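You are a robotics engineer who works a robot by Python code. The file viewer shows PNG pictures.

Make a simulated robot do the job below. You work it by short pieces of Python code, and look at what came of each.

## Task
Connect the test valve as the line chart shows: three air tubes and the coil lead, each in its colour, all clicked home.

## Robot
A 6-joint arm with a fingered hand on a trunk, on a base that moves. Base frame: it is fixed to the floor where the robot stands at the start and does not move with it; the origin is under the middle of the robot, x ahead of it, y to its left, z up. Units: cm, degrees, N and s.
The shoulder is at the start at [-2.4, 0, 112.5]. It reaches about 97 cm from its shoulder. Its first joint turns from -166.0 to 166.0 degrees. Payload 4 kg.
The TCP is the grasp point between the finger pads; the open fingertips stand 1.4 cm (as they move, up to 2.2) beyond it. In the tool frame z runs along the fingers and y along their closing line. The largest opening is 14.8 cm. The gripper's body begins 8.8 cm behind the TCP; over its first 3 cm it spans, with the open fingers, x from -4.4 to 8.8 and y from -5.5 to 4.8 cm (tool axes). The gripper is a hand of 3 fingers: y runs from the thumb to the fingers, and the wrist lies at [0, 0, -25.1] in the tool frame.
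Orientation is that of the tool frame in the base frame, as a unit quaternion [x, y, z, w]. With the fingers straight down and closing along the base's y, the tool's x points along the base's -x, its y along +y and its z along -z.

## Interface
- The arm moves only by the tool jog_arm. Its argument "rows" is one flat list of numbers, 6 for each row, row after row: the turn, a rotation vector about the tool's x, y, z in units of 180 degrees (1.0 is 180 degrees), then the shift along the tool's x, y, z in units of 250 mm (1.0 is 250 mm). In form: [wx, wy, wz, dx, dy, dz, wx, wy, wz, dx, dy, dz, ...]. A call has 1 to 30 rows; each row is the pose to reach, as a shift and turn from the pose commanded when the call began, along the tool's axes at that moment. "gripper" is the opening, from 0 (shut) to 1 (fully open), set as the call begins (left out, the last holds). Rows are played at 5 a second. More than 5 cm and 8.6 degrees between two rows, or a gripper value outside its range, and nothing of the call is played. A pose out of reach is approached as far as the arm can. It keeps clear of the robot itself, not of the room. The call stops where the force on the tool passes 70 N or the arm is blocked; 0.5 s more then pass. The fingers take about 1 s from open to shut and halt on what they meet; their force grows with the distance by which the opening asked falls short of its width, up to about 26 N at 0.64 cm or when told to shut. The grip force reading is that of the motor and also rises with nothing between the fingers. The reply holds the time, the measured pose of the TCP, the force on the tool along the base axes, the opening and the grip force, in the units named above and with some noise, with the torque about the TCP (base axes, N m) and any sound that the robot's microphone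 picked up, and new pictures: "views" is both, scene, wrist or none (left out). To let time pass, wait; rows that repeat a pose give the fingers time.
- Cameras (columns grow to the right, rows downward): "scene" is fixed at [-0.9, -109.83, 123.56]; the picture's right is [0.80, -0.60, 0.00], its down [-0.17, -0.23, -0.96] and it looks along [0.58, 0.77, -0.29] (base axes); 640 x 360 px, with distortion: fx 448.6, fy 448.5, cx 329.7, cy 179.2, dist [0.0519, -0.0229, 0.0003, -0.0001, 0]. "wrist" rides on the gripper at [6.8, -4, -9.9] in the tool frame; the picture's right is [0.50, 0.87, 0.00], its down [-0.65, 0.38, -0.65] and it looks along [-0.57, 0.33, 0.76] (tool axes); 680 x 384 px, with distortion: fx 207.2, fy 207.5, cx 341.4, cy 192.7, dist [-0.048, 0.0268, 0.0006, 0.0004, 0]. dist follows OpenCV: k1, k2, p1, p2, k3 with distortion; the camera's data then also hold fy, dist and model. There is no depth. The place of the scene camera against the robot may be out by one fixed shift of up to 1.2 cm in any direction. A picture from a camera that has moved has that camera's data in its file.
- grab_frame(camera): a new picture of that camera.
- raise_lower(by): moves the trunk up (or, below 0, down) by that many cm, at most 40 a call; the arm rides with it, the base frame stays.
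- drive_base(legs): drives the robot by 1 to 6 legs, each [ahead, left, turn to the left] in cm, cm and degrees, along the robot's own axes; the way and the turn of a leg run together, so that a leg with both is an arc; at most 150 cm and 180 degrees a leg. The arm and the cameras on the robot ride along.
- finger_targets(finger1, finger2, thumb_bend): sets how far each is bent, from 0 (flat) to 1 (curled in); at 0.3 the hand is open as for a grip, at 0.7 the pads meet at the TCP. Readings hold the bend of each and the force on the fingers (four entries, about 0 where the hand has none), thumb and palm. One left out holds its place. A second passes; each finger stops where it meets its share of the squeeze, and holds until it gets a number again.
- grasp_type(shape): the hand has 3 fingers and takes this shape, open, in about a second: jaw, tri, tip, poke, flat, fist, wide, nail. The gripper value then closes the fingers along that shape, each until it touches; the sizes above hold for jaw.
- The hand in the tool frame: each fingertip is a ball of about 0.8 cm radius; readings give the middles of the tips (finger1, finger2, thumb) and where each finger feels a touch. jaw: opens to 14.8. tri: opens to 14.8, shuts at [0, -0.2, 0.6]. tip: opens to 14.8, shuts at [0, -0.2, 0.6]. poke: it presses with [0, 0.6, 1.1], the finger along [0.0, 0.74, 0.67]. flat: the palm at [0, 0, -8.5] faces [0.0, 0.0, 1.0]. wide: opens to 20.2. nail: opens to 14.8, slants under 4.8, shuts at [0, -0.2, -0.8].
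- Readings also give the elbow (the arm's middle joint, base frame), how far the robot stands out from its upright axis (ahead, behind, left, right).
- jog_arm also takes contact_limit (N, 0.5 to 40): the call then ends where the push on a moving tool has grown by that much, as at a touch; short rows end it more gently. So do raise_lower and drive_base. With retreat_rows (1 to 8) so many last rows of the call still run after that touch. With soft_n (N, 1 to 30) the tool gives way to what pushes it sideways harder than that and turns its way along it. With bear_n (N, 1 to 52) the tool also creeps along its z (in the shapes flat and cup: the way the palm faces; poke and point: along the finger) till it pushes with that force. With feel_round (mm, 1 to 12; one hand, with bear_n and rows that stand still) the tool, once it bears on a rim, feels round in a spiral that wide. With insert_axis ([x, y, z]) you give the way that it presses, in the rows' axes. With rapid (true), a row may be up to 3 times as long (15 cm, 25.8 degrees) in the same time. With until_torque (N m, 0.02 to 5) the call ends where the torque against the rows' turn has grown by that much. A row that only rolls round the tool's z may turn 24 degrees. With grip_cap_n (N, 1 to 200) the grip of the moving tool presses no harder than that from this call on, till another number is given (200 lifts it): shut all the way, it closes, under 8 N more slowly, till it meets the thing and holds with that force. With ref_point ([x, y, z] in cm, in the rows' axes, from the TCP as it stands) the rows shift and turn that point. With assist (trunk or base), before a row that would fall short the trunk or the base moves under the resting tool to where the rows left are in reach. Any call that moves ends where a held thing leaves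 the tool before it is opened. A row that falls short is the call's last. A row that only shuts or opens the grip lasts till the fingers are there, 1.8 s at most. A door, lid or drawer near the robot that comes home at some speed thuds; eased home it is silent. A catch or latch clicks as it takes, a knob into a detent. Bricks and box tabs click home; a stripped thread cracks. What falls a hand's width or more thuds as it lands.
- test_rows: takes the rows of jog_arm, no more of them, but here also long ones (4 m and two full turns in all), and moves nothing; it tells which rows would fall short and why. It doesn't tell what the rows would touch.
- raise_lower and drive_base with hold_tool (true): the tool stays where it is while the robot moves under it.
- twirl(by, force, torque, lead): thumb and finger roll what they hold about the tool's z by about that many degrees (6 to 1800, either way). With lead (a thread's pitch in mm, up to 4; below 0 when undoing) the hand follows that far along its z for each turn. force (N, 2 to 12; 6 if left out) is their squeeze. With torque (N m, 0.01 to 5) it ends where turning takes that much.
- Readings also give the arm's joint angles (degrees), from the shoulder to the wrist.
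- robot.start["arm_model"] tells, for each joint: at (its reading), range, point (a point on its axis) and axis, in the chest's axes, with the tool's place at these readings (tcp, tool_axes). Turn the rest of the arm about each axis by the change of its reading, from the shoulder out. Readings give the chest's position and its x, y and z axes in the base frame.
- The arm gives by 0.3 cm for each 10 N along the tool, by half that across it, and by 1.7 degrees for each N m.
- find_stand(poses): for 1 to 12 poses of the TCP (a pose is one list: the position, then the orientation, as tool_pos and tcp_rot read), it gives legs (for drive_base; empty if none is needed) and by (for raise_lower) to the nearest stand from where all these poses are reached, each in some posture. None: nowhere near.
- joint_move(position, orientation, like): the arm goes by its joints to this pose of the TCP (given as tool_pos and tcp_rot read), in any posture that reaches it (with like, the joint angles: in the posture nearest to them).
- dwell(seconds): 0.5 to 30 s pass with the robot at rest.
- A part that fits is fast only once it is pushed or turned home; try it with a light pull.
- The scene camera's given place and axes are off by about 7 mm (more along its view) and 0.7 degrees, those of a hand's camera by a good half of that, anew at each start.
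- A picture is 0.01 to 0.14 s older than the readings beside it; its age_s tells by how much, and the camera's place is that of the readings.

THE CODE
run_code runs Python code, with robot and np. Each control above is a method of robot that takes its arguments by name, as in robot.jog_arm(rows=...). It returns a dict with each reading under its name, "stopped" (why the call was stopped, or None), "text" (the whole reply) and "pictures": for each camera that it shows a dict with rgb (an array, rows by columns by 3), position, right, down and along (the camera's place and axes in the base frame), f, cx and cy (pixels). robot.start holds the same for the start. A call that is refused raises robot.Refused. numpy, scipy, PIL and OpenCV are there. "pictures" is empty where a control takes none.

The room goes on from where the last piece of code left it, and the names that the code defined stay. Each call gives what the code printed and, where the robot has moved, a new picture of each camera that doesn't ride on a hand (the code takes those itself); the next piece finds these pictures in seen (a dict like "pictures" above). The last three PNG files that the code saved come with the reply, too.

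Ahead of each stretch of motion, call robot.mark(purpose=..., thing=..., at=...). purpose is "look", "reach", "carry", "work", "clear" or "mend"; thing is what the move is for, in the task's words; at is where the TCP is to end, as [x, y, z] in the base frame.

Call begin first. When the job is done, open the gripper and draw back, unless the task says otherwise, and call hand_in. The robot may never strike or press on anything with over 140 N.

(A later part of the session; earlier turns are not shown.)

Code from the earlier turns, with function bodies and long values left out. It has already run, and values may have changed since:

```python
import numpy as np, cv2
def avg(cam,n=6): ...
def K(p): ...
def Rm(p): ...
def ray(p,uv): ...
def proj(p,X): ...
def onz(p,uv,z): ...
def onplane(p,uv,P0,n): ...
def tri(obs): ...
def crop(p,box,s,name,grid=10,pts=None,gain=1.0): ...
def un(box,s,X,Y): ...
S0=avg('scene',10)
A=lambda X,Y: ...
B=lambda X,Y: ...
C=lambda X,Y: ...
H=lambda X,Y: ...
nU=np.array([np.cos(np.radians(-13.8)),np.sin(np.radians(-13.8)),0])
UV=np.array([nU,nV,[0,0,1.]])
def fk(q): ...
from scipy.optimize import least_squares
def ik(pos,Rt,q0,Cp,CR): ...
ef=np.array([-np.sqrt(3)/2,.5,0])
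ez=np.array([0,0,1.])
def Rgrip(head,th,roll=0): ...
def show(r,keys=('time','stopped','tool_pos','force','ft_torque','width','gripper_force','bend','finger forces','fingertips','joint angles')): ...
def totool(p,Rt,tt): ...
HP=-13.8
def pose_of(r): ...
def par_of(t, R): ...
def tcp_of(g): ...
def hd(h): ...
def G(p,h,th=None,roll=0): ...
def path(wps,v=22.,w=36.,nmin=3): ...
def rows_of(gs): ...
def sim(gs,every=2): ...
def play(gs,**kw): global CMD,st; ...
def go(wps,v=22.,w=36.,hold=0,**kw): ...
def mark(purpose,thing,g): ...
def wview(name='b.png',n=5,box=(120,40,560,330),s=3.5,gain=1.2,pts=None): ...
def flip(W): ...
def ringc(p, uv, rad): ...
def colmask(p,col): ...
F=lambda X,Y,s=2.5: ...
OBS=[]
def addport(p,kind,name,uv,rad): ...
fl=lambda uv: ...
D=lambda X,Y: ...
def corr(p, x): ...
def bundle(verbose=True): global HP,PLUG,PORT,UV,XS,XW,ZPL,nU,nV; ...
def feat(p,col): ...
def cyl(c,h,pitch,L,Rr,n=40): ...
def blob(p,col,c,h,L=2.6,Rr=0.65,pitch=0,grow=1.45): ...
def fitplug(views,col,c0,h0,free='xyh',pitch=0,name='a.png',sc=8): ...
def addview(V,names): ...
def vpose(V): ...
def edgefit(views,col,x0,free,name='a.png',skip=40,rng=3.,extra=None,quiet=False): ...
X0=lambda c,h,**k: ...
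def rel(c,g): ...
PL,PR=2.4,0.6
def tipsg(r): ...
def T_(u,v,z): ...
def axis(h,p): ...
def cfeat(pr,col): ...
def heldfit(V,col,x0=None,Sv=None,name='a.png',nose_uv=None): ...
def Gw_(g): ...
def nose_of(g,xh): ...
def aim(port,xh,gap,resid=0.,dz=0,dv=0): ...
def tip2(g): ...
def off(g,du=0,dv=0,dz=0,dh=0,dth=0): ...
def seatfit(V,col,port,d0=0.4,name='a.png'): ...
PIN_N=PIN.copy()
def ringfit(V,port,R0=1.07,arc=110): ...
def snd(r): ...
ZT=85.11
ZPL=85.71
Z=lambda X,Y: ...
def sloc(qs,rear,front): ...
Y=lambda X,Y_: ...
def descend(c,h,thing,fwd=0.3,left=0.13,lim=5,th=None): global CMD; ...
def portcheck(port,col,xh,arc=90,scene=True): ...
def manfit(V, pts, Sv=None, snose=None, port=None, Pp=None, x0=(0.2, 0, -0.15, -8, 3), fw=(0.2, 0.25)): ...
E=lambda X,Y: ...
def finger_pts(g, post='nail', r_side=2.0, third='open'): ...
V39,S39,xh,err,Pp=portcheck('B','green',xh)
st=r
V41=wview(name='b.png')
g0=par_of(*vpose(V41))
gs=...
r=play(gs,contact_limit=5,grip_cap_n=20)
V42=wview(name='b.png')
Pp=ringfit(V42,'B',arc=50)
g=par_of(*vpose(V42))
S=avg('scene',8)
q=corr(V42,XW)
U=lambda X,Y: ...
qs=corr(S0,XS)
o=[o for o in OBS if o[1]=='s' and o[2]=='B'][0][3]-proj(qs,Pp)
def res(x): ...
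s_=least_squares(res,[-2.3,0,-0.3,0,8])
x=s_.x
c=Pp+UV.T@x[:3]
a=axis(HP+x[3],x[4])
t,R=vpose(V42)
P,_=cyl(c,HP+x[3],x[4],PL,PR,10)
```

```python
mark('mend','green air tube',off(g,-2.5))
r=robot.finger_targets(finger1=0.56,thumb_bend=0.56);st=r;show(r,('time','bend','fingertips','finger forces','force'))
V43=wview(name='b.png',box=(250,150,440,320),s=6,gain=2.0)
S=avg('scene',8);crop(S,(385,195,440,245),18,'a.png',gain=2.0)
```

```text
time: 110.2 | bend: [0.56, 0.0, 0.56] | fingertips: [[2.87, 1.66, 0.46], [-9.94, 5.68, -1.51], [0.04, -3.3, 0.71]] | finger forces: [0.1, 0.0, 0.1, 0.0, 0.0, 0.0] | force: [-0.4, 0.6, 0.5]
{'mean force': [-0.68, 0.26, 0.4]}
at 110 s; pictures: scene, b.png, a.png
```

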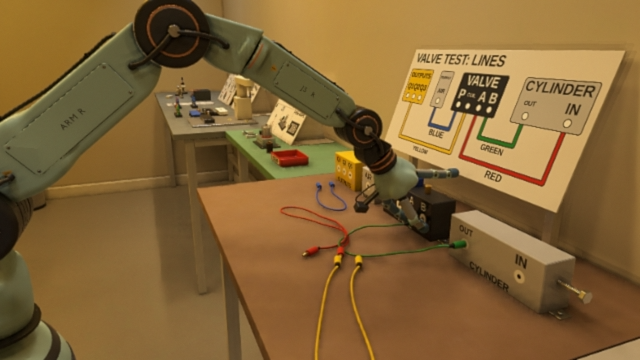

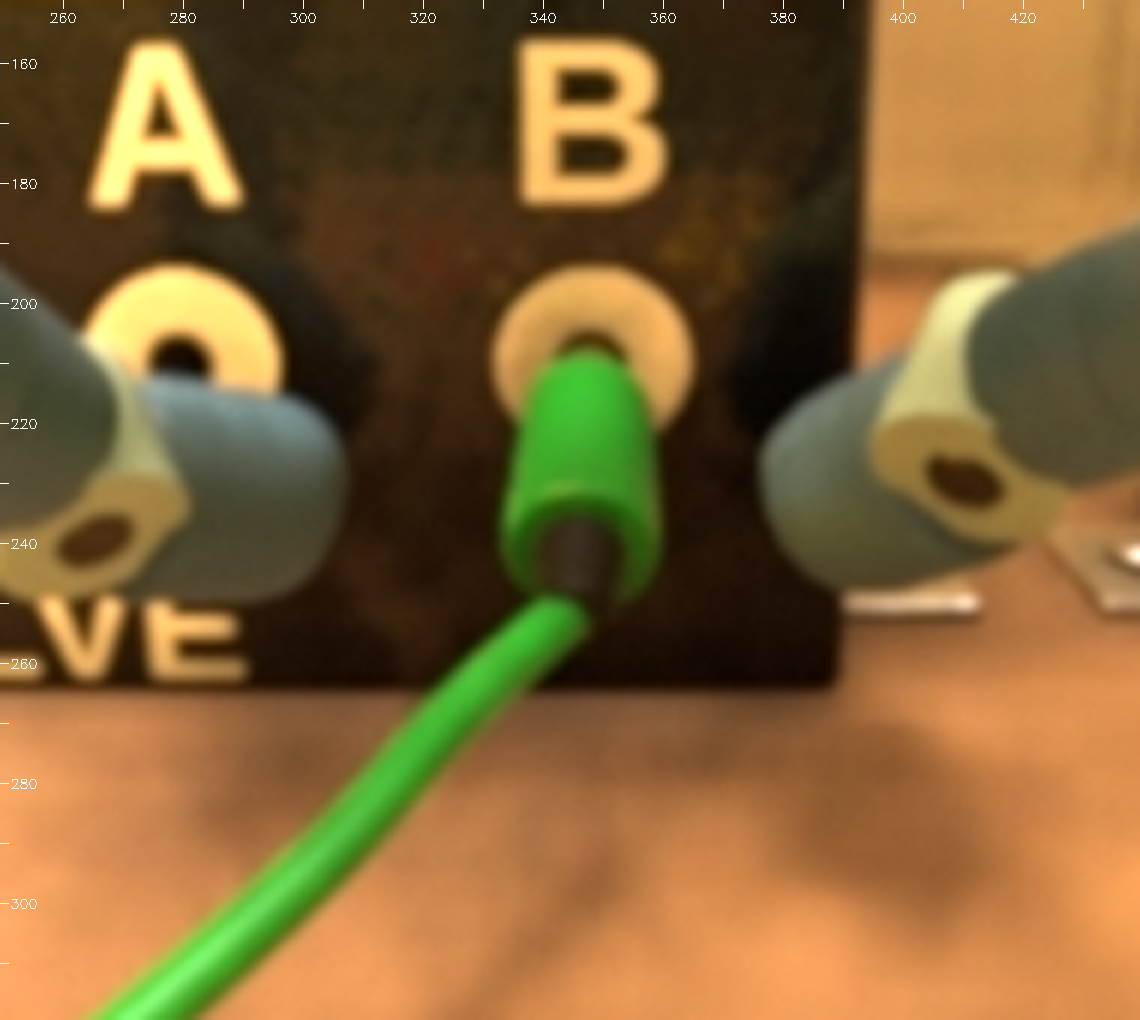

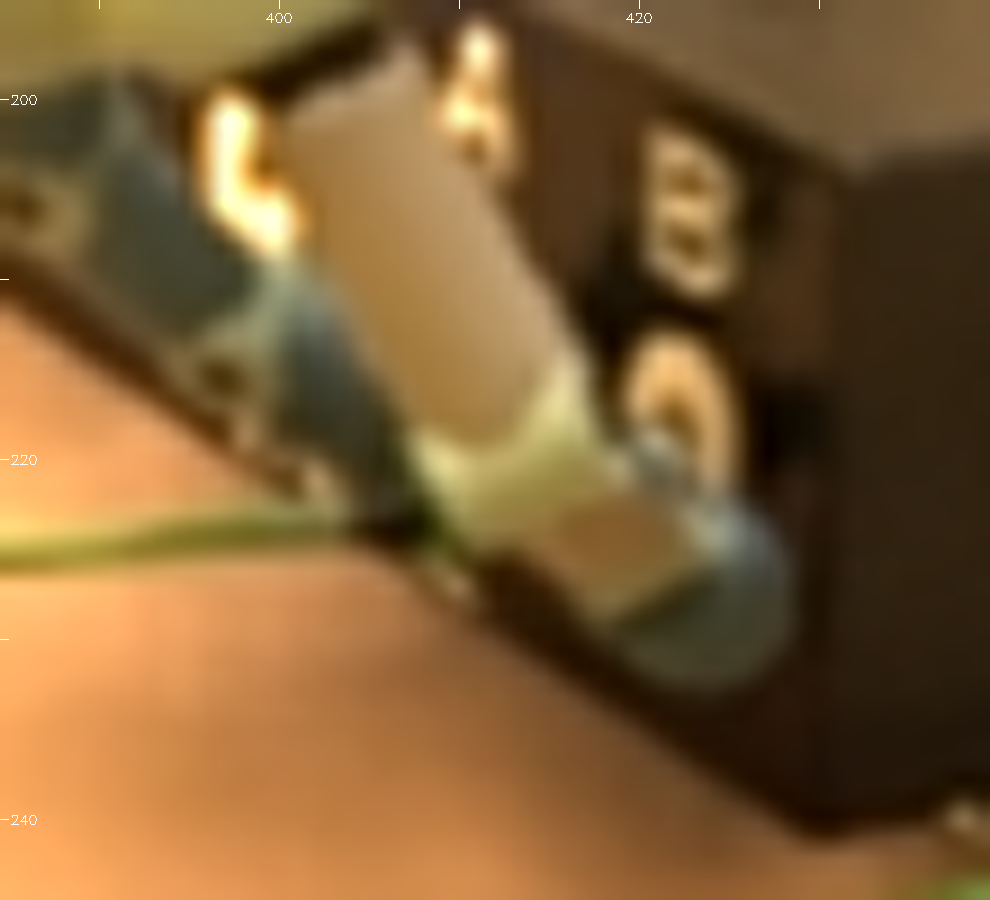

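```python
q=corr(V43,XW);Pp=ringfit(V43,'B',arc=100)
for du in (3.1,3.3,3.5): print(du,UV@(onplane(q,[346.3,240.5],Pp-du*nU,nU)-Pp))
rear=onplane(q,[346.3,240.5],Pp-3.3*nU,nU)
PIN_S=-0.55*ef+0.6*ez;old=vpose(V43);PIN=PIN_S;CMD=par_of(*old);print(UV@(CMD[:3]-Pp))
tgt=G(rear-0.75*nU+[0,0,-0.13],HP+1,33)
mark('mend','green air tube',tgt)
r=go([tgt],v=4,w=12)
r=robot.finger_targets(finger1=0.645,thumb_bend=0.645);st=r;show(r,('time','bend','fingertips','finger forces','force'))
V44=wview(name='b.png');Pp=ringfit(V44,'B',arc=100);g=par_of(*vpose(V44));print(UV@(g[:3]-Pp))
crop(V44,(290,165,400,260),9,'b.png',gain=2.0,pts=proj(corr(V44,XW),[g[:3],rear]))
S=avg('scene',8);crop(S,(385,195,440,245),18,'a.png',gain=2.0,pts=proj(qs,[g[:3],rear])+o)
```

```text
B ring at [-33.65  89.32] was [-33.62  89.31] rms 0.008 23
3.1 [-3.1   0.22 -0.64]
3.3 [-3.3   0.23 -0.54]
3.5 [-3.5   0.23 -0.45]
[-0.47  0.45 -0.2 ]
cmd [ 64.27 -51.16  88.65 -13.51  33.     0.  ] meas [ 64.29 -51.2   88.62 -13.41  32.97  -0.23]
time: 112.3 | stopped: None | force: [0.1, 0.3, -0.4] | ft_torque: [-0.02, -0.01, 0.0] | finger forces: [0.0, 0.0, 0.1, 0.0, 0.0, 0.1] | fingertips: [[2.94, 1.71, 0.59], [-9.88, 5.83, -1.63], [0.04, -3.3, 0.71]] | joint angles: [1.3, 28.1, 0.0, 86.1, 2.2, 21.6, -63.3]
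{"joints allow a turn about the tool's z of": [230.0, -110.0]}
time: 113.6 | bend: [0.64, 0.0, 0.63] | fingertips: [[1.7, 0.99, 0.61], [-9.94, 5.7, -1.61], [-0.03, -2.02, 0.58]] | finger forces: [0.0, 0.1, 0.0, 0.1, 0.0, 0.0] | force: [0.0, 0.1, 0.5]
{'mean force': [0.14, 0.06, -0.04]}
B ring at [-33.67  89.3 ] was [-33.62  89.31] rms 0.014 23
[-3.96  0.24 -0.71]
at 114 s; pictures: scene, b.png, a.png
```

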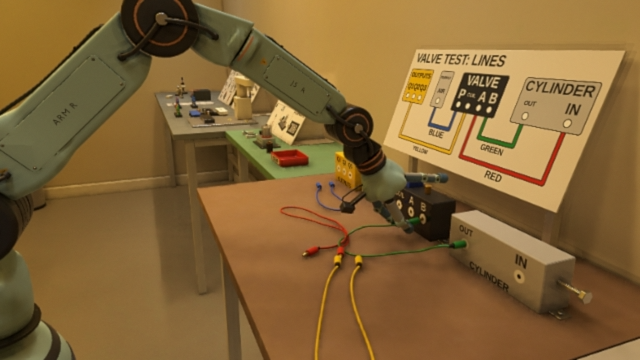

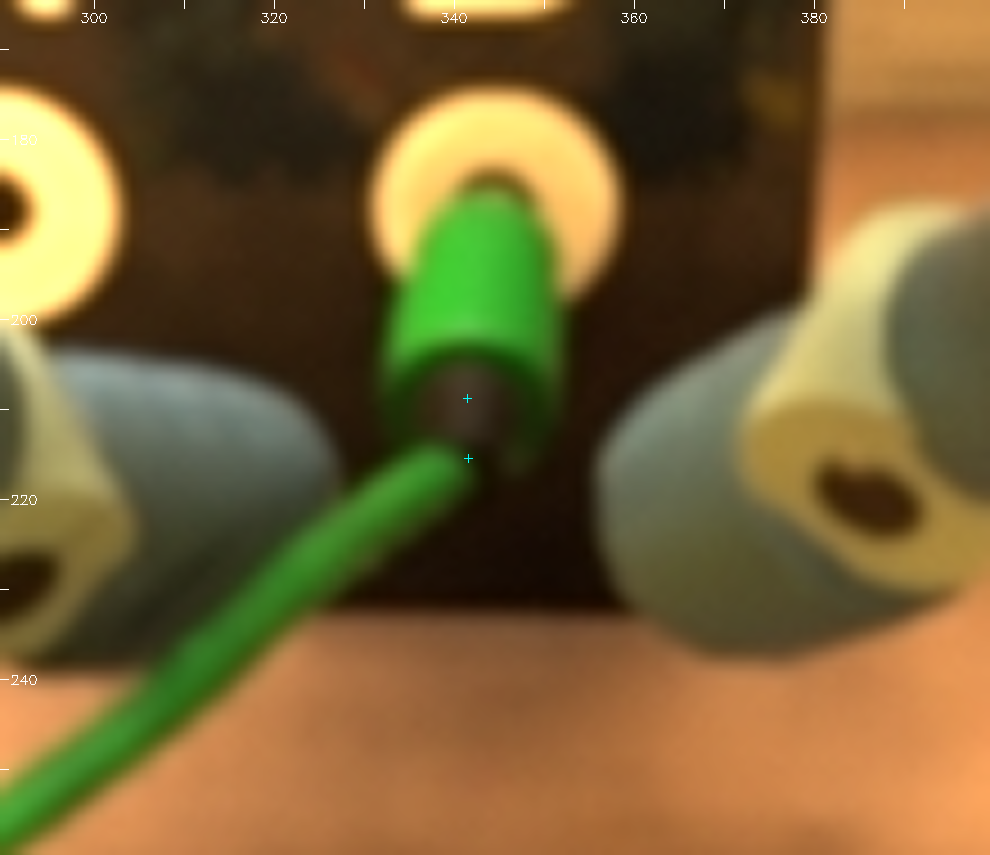

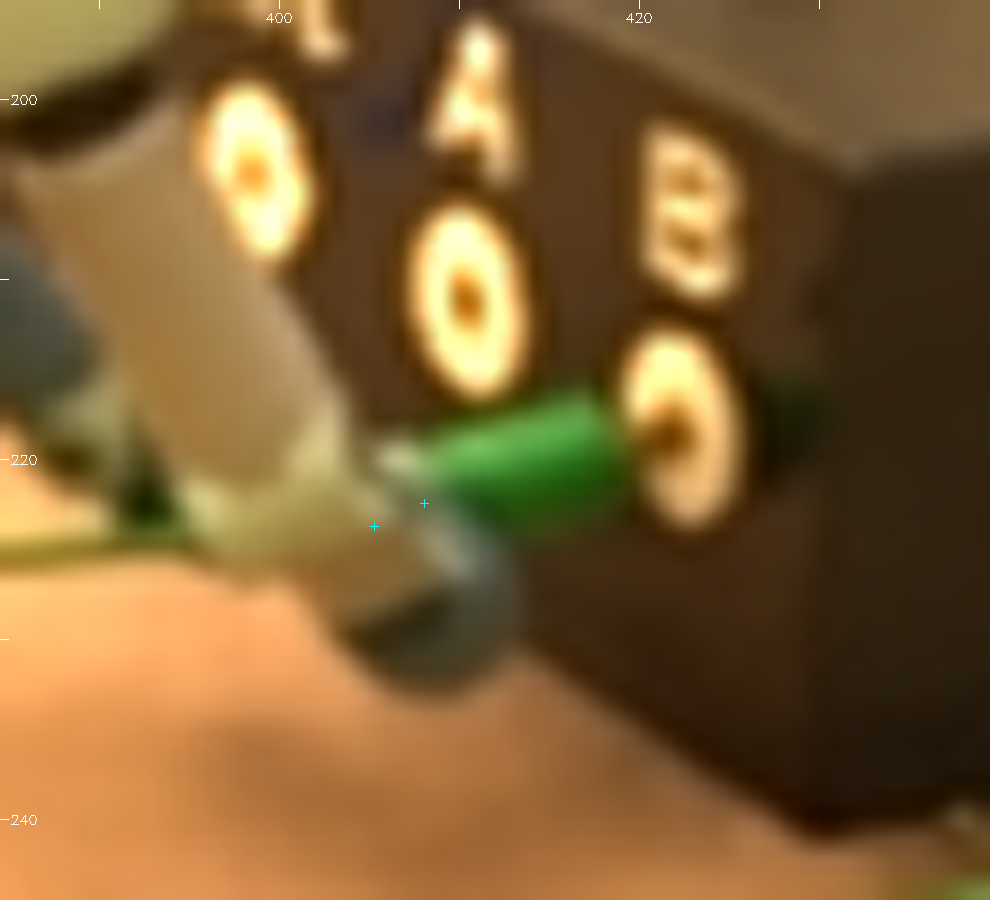

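```python
r=robot.finger_targets(finger1=0.715,thumb_bend=0.69);st=r;show(r,('time','bend','fingertips','finger forces','force'));print(tipsg(r))
V45=wview(name='b.png');Pp=ringfit(V45,'B',arc=90);g=par_of(*vpose(V45));print(UV@(g[:3]-Pp))
crop(V45,(290,165,400,260),9,'b.png',gain=2.0)
S=avg('scene',8);crop(S,(385,195,440,245),18,'a.png',gain=2.0)
```

```text
time: 114.7 | bend: [0.69, 0.03, 0.69] | fingertips: [[0.77, 0.64, 0.61], [-9.77, 5.64, -1.25], [0.01, -0.94, 0.61]] | finger forces: [4.0, 0.0, 0.0, 0.0, 5.8, 0.0] | force: [-1.8, 0.9, 0.4]
{'mean force': [-1.03, 0.2, 0.03], 'touch': [[0.52, 0.22, 0.59], None, [0.16, -0.38, 0.61]]}
[[ 0.17  0.94  0.11]
 [ 0.06 -0.81  0.03]]
B ring at [-33.64  89.38] was [-33.62  89.31] rms 0.009 23
[-3.92  0.22 -0.73]
at 115 s; pictures: scene, b.png, a.png
```

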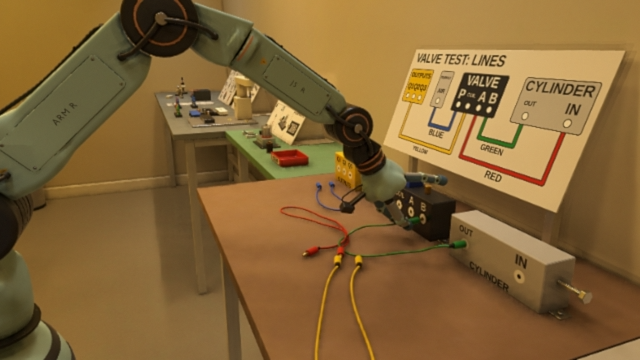

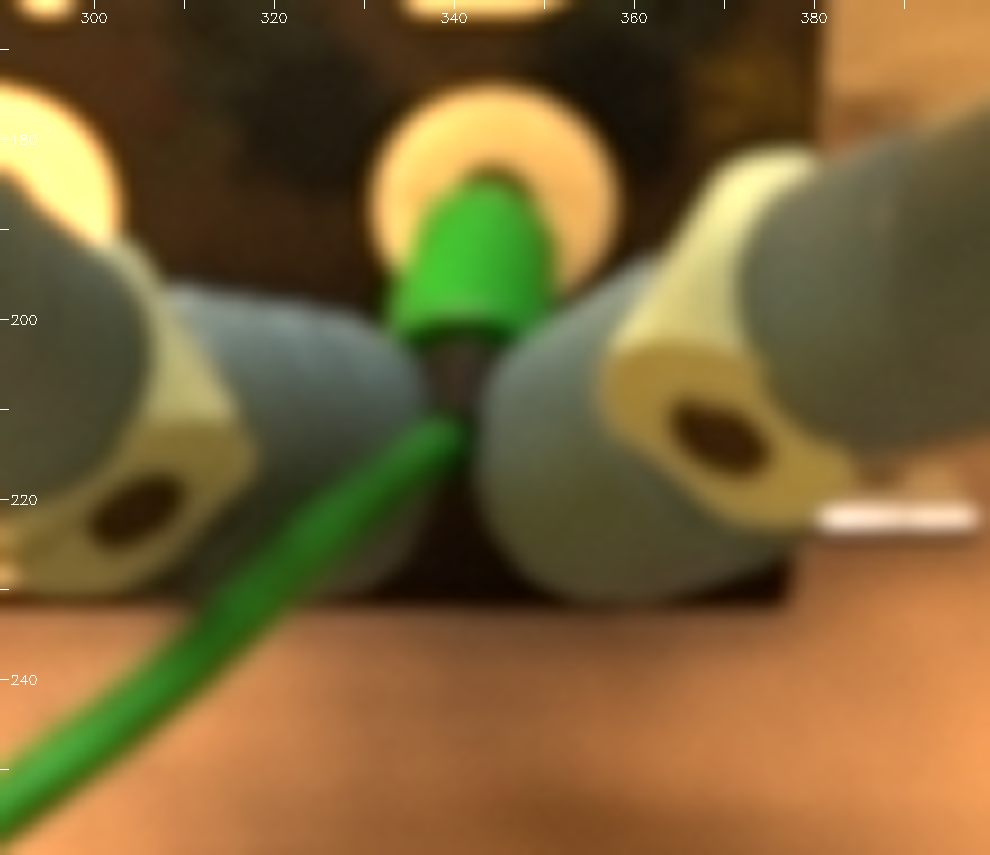

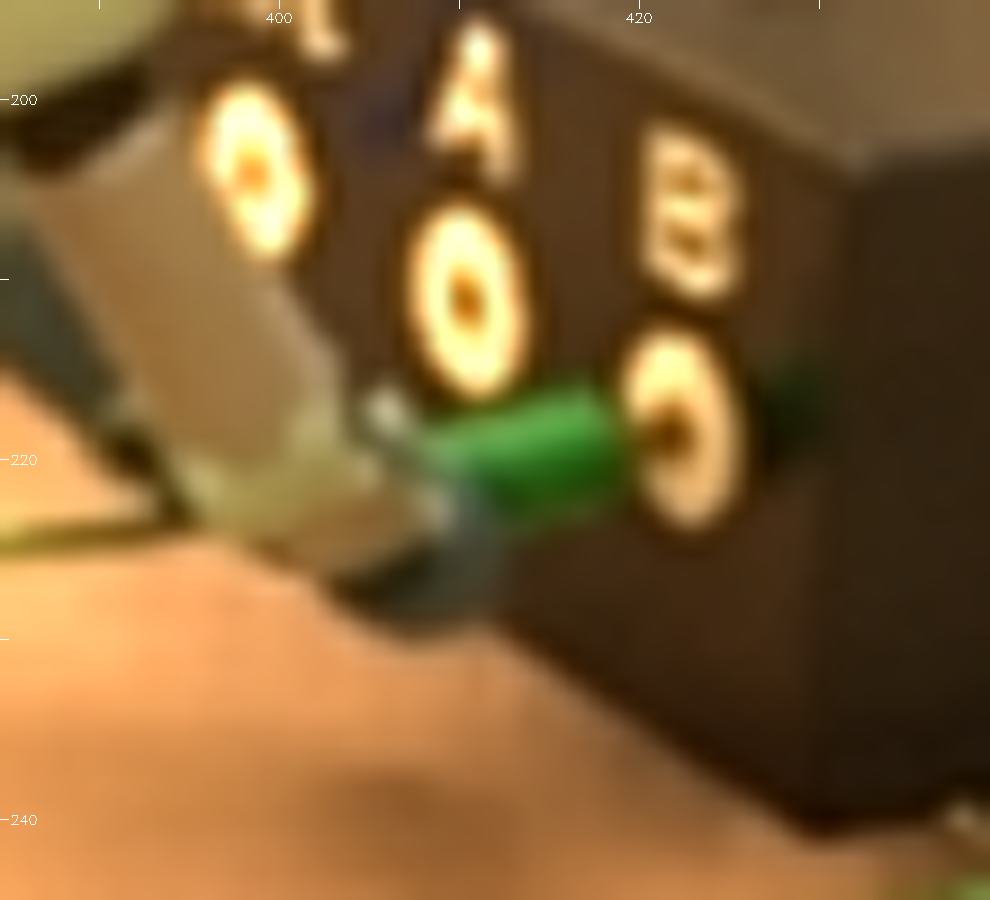

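```python
g0=g.copy();CMD=g0.copy()
steps=[(0.03,-0.08,0.2,1,-2),(0.08,-0.17,0.42,2,-4),(0.15,-0.25,0.6,3,-6),(0.35,-0.26,0.64,3,-6),(0.6,-0.26,0.64,3,-6),(0.85,-0.26,0.64,3,-6),(1.1,-0.26,0.64,3,-6),(1.3,-0.26,0.64,3,-6),(1.5,-0.26,0.64,3,-6)]
gs=[off(g0,*s) for s in steps]
mark('work','green air tube',gs[-1])
r=play(gs,contact_limit=16);print(snd(r),'F uvz',UV@np.array(r['force']),tipsg(r))
V46=wview(name='b.png');Pp=ringfit(V46,'B',arc=80);g=par_of(*vpose(V46));print(UV@(g[:3]-Pp))
crop(V46,(290,165,400,260),7,'b.png',gain=2.0)
S=avg('scene',8);crop(S,(385,195,440,245),14,'a.png',gain=2.0)
```

```text
cmd [ 65.79 -51.82  89.28 -10.44  26.86  -0.32] meas [ 65.34 -51.82  89.14 -10.38  26.94  -0.32]
time: 117.0 | stopped: None | force: [-12.0, 1.5, 1.3] | ft_torque: [0.01, 0.09, -0.04] | finger forces: [4.7, 0.1, 0.0, 0.0, 10.1, 0.1] | fingertips: [[0.91, 0.46, 0.62], [-9.77, 5.64, -1.25], [-0.01, -1.08, 0.87]] | joint angles: [2.2, 32.2, 0.0, 75.0, 4.4, 35.0, -68.3]
{'touch': [[0.56, 0.12, 0.7], None, [-0.12, -0.56, 1.0]], "joints allow a turn about the tool's z of": [240.0, -100.0], 'heard': 'snap'}
['heard: snap'] F uvz [-11.99  -1.55   1.3 ] [[ 0.01  0.85 -0.02]
 [ 0.17 -0.94 -0.21]]
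B ring at [-33.72  89.27] was [-33.62  89.31] rms 0.011 23
[-2.9  -0.13 -0.08]
at 117 s; pictures: scene, b.png, a.png
```

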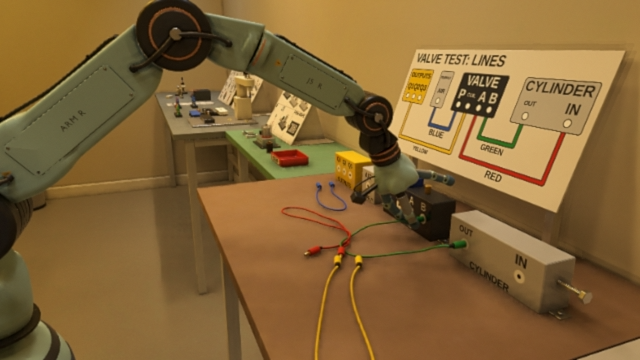

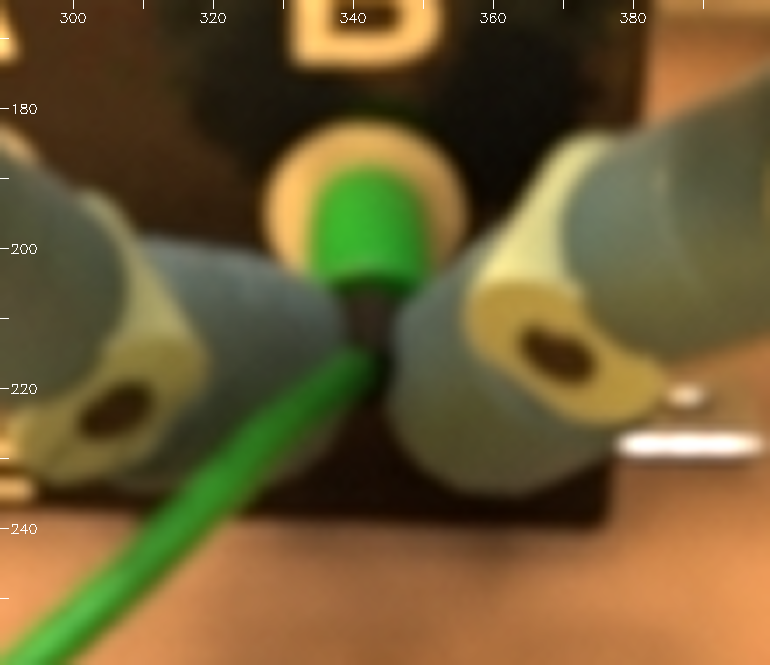

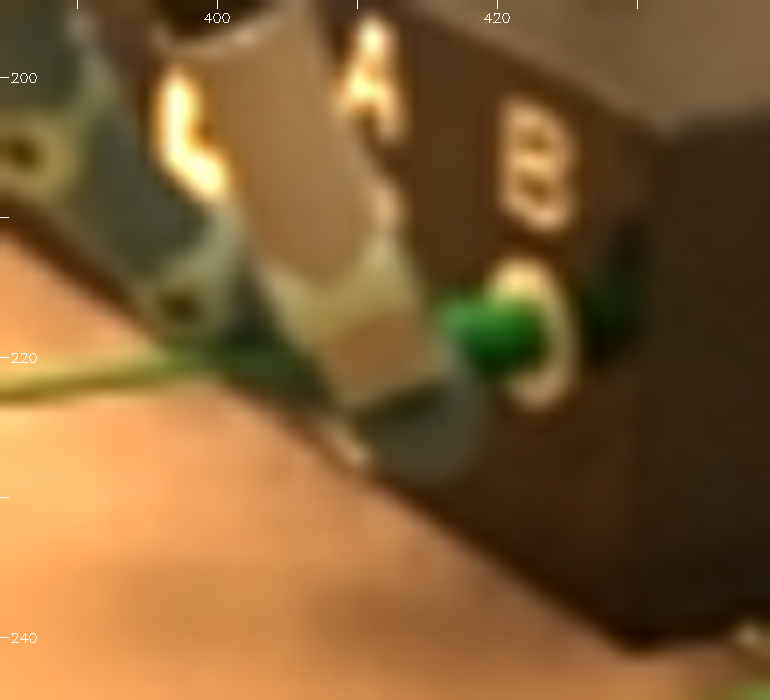

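```python
def pull_and_release(thing,port,back=0.68,dv=0.05):
    global st
    g0=CMD.copy();gs=[off(g0,-back*f,dv*min(1,f*1.5)) for f in (0.35,0.65,0.85,1,1)]
    mark('work',thing,gs[-1]);r=play(gs);print(snd(r),'pull F uvz',UV@np.array(r['force']))
    mark('clear',thing,off(g0,-6,0,4))
    r=robot.finger_targets(finger1=0.6,thumb_bend=0.6);st=r;show(r,('time','bend','finger forces'))
pull_and_release('green air tube','B')
V47=wview(name='b.png',box=(260,150,420,280),s=5,gain=1.8)
S=avg('scene',8);crop(S,(260,190,400,290),11,'a.png',gain=1.3)
```

```text
cmd [ 65.14 -51.6   89.28 -10.44  26.86  -0.32] meas [ 64.99 -51.6   89.06 -10.53  27.29  -0.34]
time: 118.5 | stopped: None | force: [0.8, -0.5, -0.8] | ft_torque: [0.02, -0.02, -0.02] | finger forces: [4.4, 0.1, 0.0, 0.0, 3.8, 0.0] | fingertips: [[0.57, 0.58, 0.58], [-9.77, 5.64, -1.25], [0.01, -1.06, 0.59]] | joint angles: [2.1, 31.4, 0.0, 76.7, 4.6, 33.7, -68.5]
{'touch': [[0.3, 0.21, 0.59], None, [0.21, -0.45, 0.57]], "joints allow a turn about the tool's z of": [240.0, -100.0]}
[] pull F uvz [ 0.9  -0.28 -0.8 ]
time: 119.4 | bend: [0.63, 0.03, 0.59] | finger forces: [0.1, 0.0, 0.0, 0.0, 0.1, 0.1]
{'mean force': [0.23, 0.11, -0.38]}
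at 119 s; pictures: scene, b.png, a.png
```

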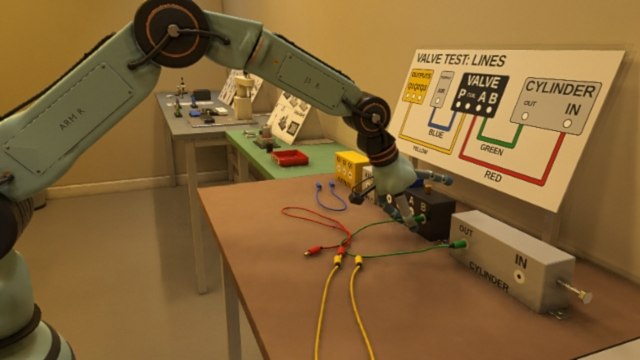

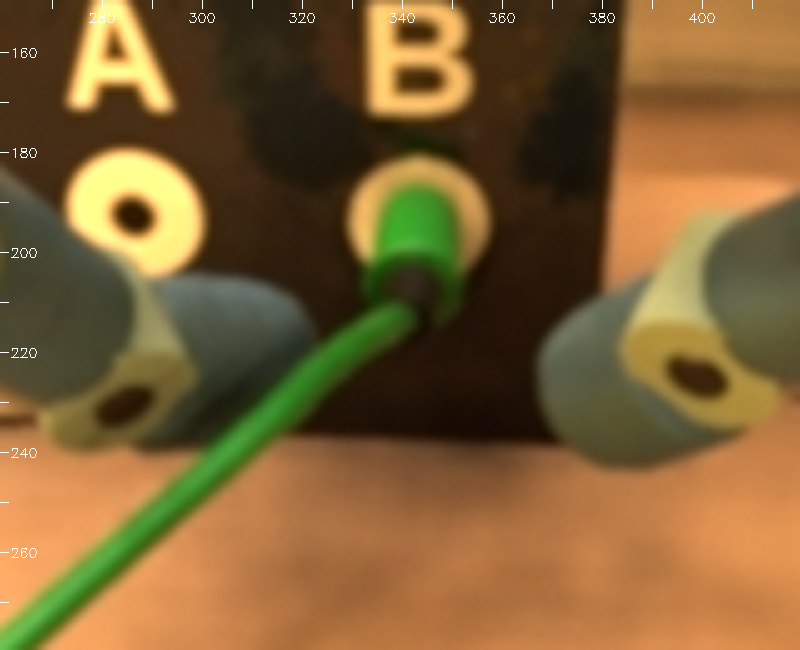

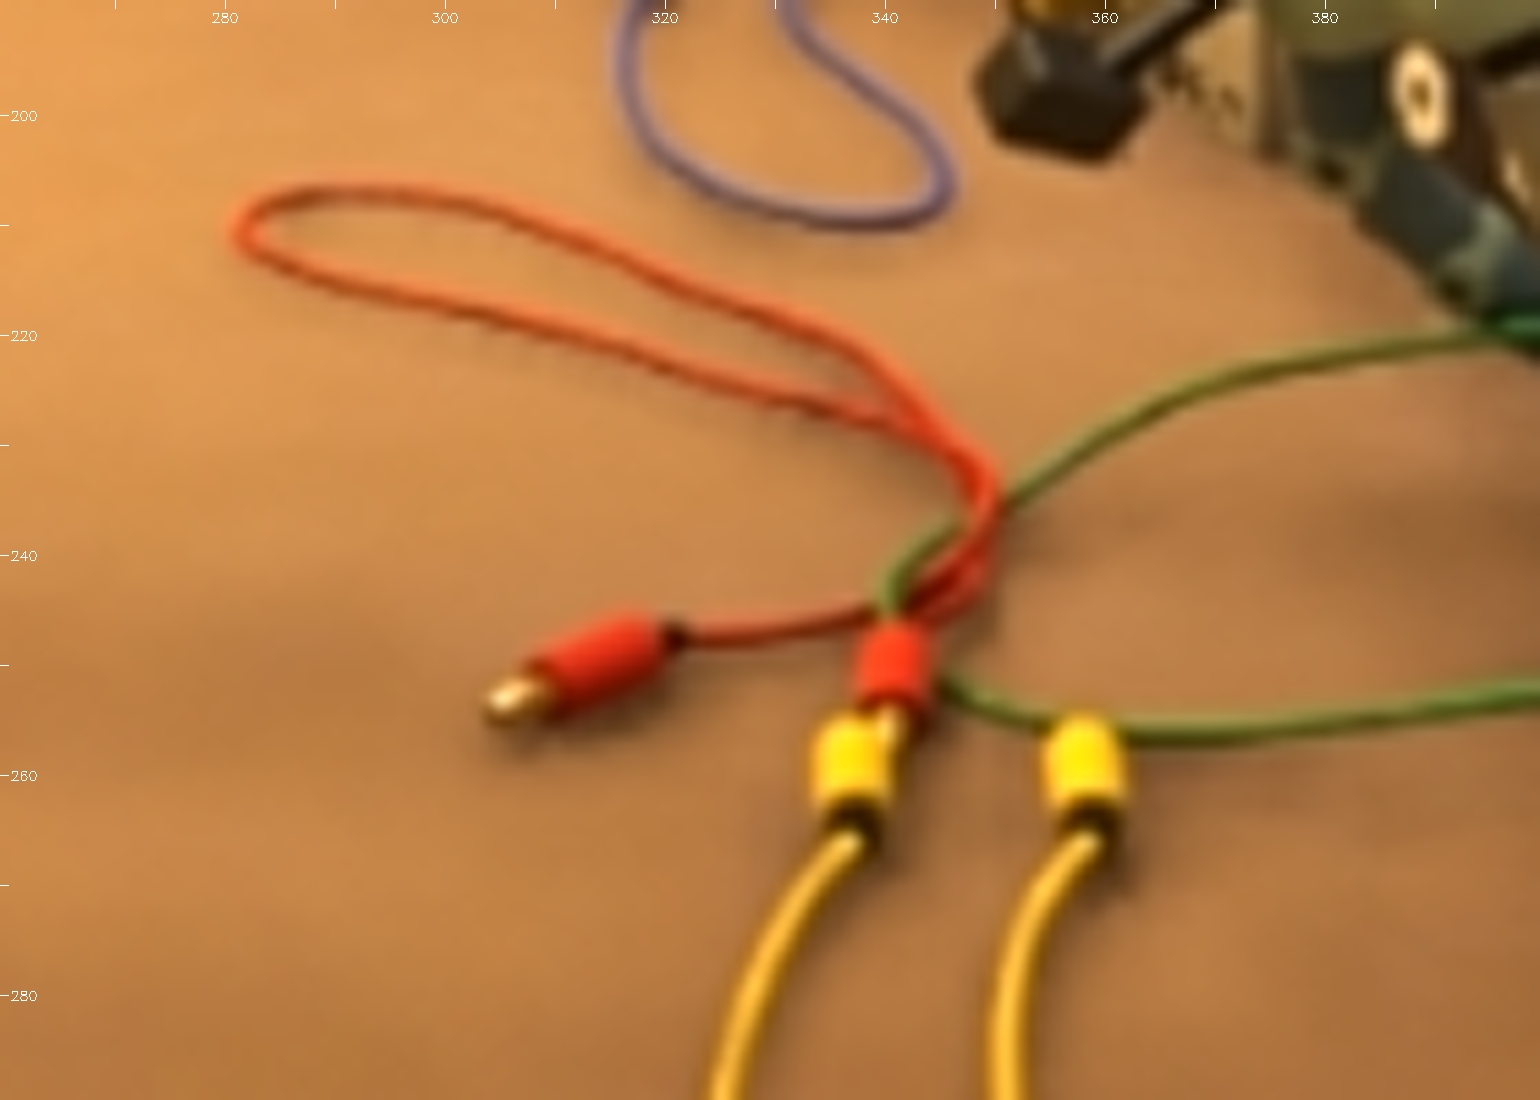

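```python
qs=corr(S,XS);Z=lambda X,Y:un((260,190),11,X,Y)
RED={}
for k,(a,b) in {'r1':(Z(652,645),Z(545,692)),'r2':(Z(897,645),Z(892,705))}.items():
    c,h=sloc(qs,a,b);RED[k]=(c,h);print(k,c,UV@c,round(h))
TH=32.;old=vpose(V47);PIN=PIN_N;CMD=par_of(*old);CMD[5]=0;print(CMD)
cp=np.array(st['chest position']);cr=np.array(st['chest axes']).T
for k,(c,h) in RED.items():
    if h>0:h-=360
    t,R=tcp_of(G(c,h));print(k,ik(t,R,[0,30,0,90,-30,70,70],cp,cr))
c,h=RED['r2'];hov=G(c-1.5*hd(h)+[0,0,7],h)
gs=path([off(CMD,-0.8,0,2.2,-2),off(CMD,-7,-0.5,4.5,-35,2),hov],v=16,w=38);sim(gs,3)
print(robot.test_rows(rows=rows_of(gs))['text'])
```

```text
r1 [ 45.11 -45.66  85.71] [ 55.11 -32.9   85.71] -171
r2 [ 49.15 -48.95  85.71] [ 59.85 -35.07  85.71] -131
[ 64.31 -51.49  90.34 -10.36  27.11   0.  ]
r1 (array([ -4.17,  38.22,   0.  ,  73.49, -10.65,  87.86, 104.53]), np.float64(1.4435386219702195e-10))
r2 (array([ -8.  ,  37.33,   0.  ,  75.42, -27.98,  77.65,  76.34]), np.float64(2.4513724383723456e-12))
0 [ 64.2 -51.5  90.5 -10.5  27.1   0. ] [  2.  31.   0.  77.   5.  34. -69.] 0.0
3 [ 60.9 -50.8  94.1 -23.6  27.7   0. ] [ -0.  24.   0.  84.  -8.  34. -44.] 0.0
6 [ 57.3 -50.2  94.8 -46.1  29.1   0. ] [ -5.  20.   0.  90. -29.  39.  -3.] 0.0
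9 [ 54.6 -49.5  94.8 -68.6  30.1   0. ] [ -9.  21.   0.  89. -38.  51.  25.] 0.0
12 [ 52.3 -48.9  94.5 -91.1  31.    0. ] [-11.  24.   0.  84. -37.  65.  45.] 0.0
15 [  50.7  -48.3   93.7 -113.6   31.7    0. ] [-11.  29.   0.  77. -32.  78.  62.] 0.0
18 [  50.1  -47.8   92.7 -130.    32.     0. ] [ -9.  34.   0.  70. -27.  86.  73.] 0.0
19 [  50.1  -47.8   92.7 -130.5   32.     0. ] [ -9.  34.   0.  69. -27.  87.  73.] 0.0
every row is in reach
fingertips at the last pose, as now bent (base frame): [[51.3, -49.5, 91.5], [43.7, -55.3, 99.5], [48.2, -46.5, 91.2]]
at 119 s; pictures: scene
```

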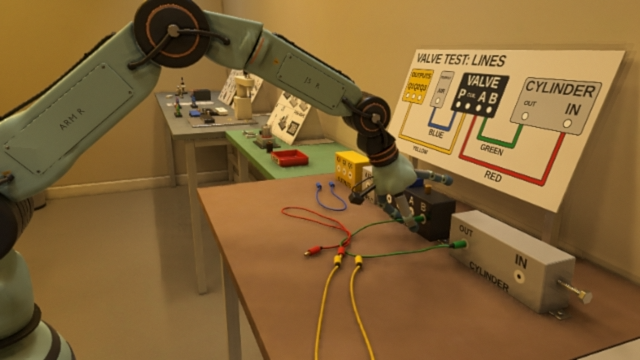

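```python
clr=off(CMD,-5.5,-0.3,4.0,-14,1)
mark('clear','green air tube',clr)
r=go([off(CMD,-0.8,0,2.2,-2),clr],v=12,w=30)
hov=G(T_(59.5,-32.5,93.0),-140)
mark('reach','red air tube',hov)
r=go([hov],v=16,w=40,gripper=2.4/14.8,grip_cap_n=200)
V48=wview(name='b.png',box=(160,130,520,384),s=4.5,gain=1.3)
```

```text
cmd [ 58.91 -50.4   94.34 -24.36  28.11   0.  ] meas [ 58.8  -50.5   94.2  -24.43  28.4   -0.11]
time: 121.1 | stopped: None | force: [0.5, 0.4, 0.0] | ft_torque: [-0.02, -0.03, 0.03] | finger forces: [0.0, 0.1, 0.0, 0.0, 0.1, 0.0] | fingertips: [[2.31, 1.39, 0.49], [-9.77, 5.64, -1.25], [0.05, -2.66, 0.61]] | joint angles: [-0.2, 20.3, 0.0, 90.0, -10.6, 31.1, -41.3]
{"joints allow a turn about the tool's z of": [210.0, -130.0]}
cmd [  49.46  -46.37   93.   -140.     32.      0.  ] meas [  49.41  -46.43   93.11 -139.75   31.9    -0.03]
time: 124.9 | stopped: None | force: [0.4, 0.6, 0.7] | ft_torque: [0.03, 0.0, -0.01] | finger forces: [0.1, 0.0, 0.0, 0.0, 0.1, 0.0] | fingertips: [[1.69, 0.97, -0.83], [-1.63, 1.05, -0.69], [-0.11, -2.01, -0.73]] | joint angles: [-9.4, 35.1, 0.0, 66.7, -23.4, 91.3, 80.2]
{"joints allow a turn about the tool's z of": [90.0, -250.0]}
at 125 s; pictures: scene, b.png
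```

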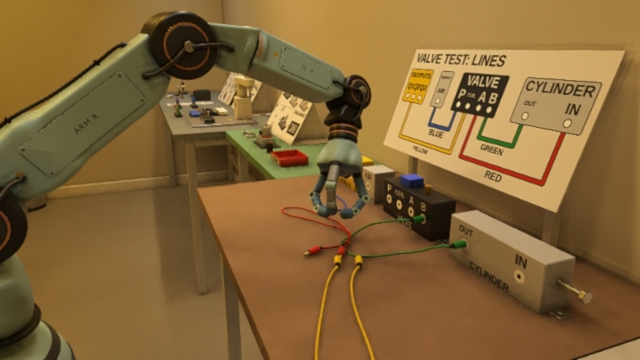

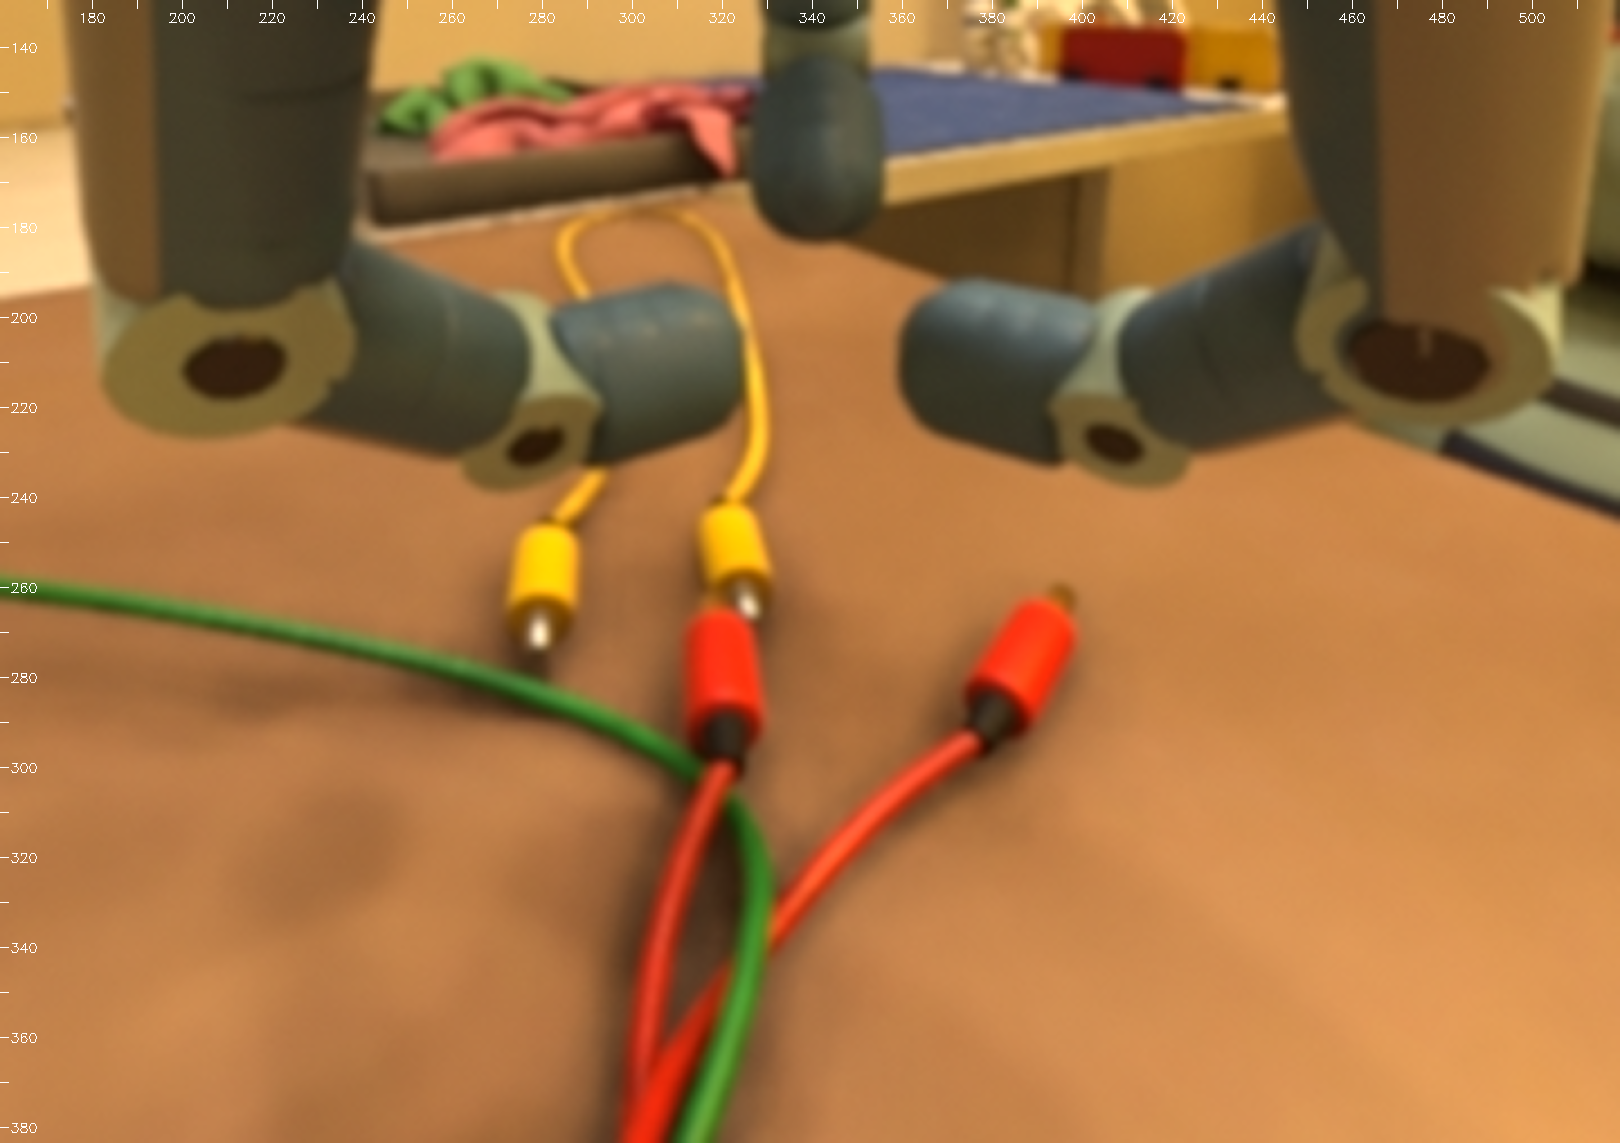

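```python
q=corr(V48,XW);Y=lambda X,Y_:un((160,130),4.5,X,Y_)
def loc(V,col,rear,front,name=None):
    q=corr(V,XW);a_,b_=onz(q,rear,ZPL),onz(q,front,ZPL)
    c,h,x=edgefit([V],col,X0((a_+b_)/2,np.degrees(np.arctan2(*(b_-a_)[1::-1]))),'xyh',name=name);return c,h
RED['r2']=loc(V48,'red',Y(726,722),Y(719,635),'a.png');RED['r1']=loc(V48,'red',Y(998,708),Y(1040,630),'b.png')
YEL={'y1':loc(V48,'yellow',Y(730,525),Y(743,585)),'y2':loc(V48,'yellow',Y(548,545),Y(540,615))}
for k,(c,h) in {**RED,**YEL}.items(): print(k,UV@c,h)
c,h=RED['r2']
for P in [(300,635),(400,655),(500,682),(600,720),(680,762),(750,830),(762,900),(740,1010)]:
    print([rel(onz(q,Y(*P),ZT+z),np.r_[c,h])[:2] for z in (0.2,0.7)])
print(rel(YEL['y1'][0],np.r_[c,h]),rel(RED['r1'][0],np.r_[c,h]),rel(c,np.r_[RED['r1'][0],RED['r1'][1]]))
S=avg('scene',8);crop(S,(290,215,400,275),14,'c.png',gain=1.3)
```

```text
red {'p': 0.0, 'L': 2.4, 'R': 0.6, 'x': 48.76, 'y': -49.16, 'z': 85.71, 'h': -133.15} rms 0.51 51
red {'p': 0.0, 'L': 2.4, 'R': 0.6, 'x': 45.02, 'y': -45.31, 'z': 85.71, 'h': -172.46} rms 0.31 50
yellow {'p': 0.0, 'L': 2.4, 'R': 0.6, 'x': 46.12, 'y': -51.38, 'z': 85.71, 'h': 50.32} rms 0.61 40
yellow {'p': 0.0, 'L': 2.4, 'R': 0.6, 'x': 49.18, 'y': -53.88, 'z': 85.71, 'h': 51.12} rms 0.36 46
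r1 [ 54.93 -32.59  85.71] -172.4623012023855
r2 [ 59.52 -35.37  85.71] -133.14575806371596
y1 [ 57.52 -38.18  85.71] 50.323733383993066
y2 [ 61.11 -39.84  85.71] 51.11955927331399
[array([2.66, 8.21]), array([2.  , 7.88])]
[array([1.87, 6.07]), array([1.24, 5.83])]
[array([0.93, 4.04]), array([0.34, 3.87])]
[array([-0.21,  2.13]), array([-0.75,  2.05])]
[array([-1.29,  0.75]), array([-1.79,  0.72])]
[array([-2.72, -0.31]), array([-3.16, -0.3 ])]
[array([-3.87, -0.41]), array([-4.26, -0.39])]
[array([-5.3 , -0.03]), array([-5.64, -0.02])]
[ 3.42 -0.41  0.  ] [-0.25 -5.36  0.  ] [-3.21  4.3   0.  ]
at 125 s; pictures: a.png, b.png, c.png
```

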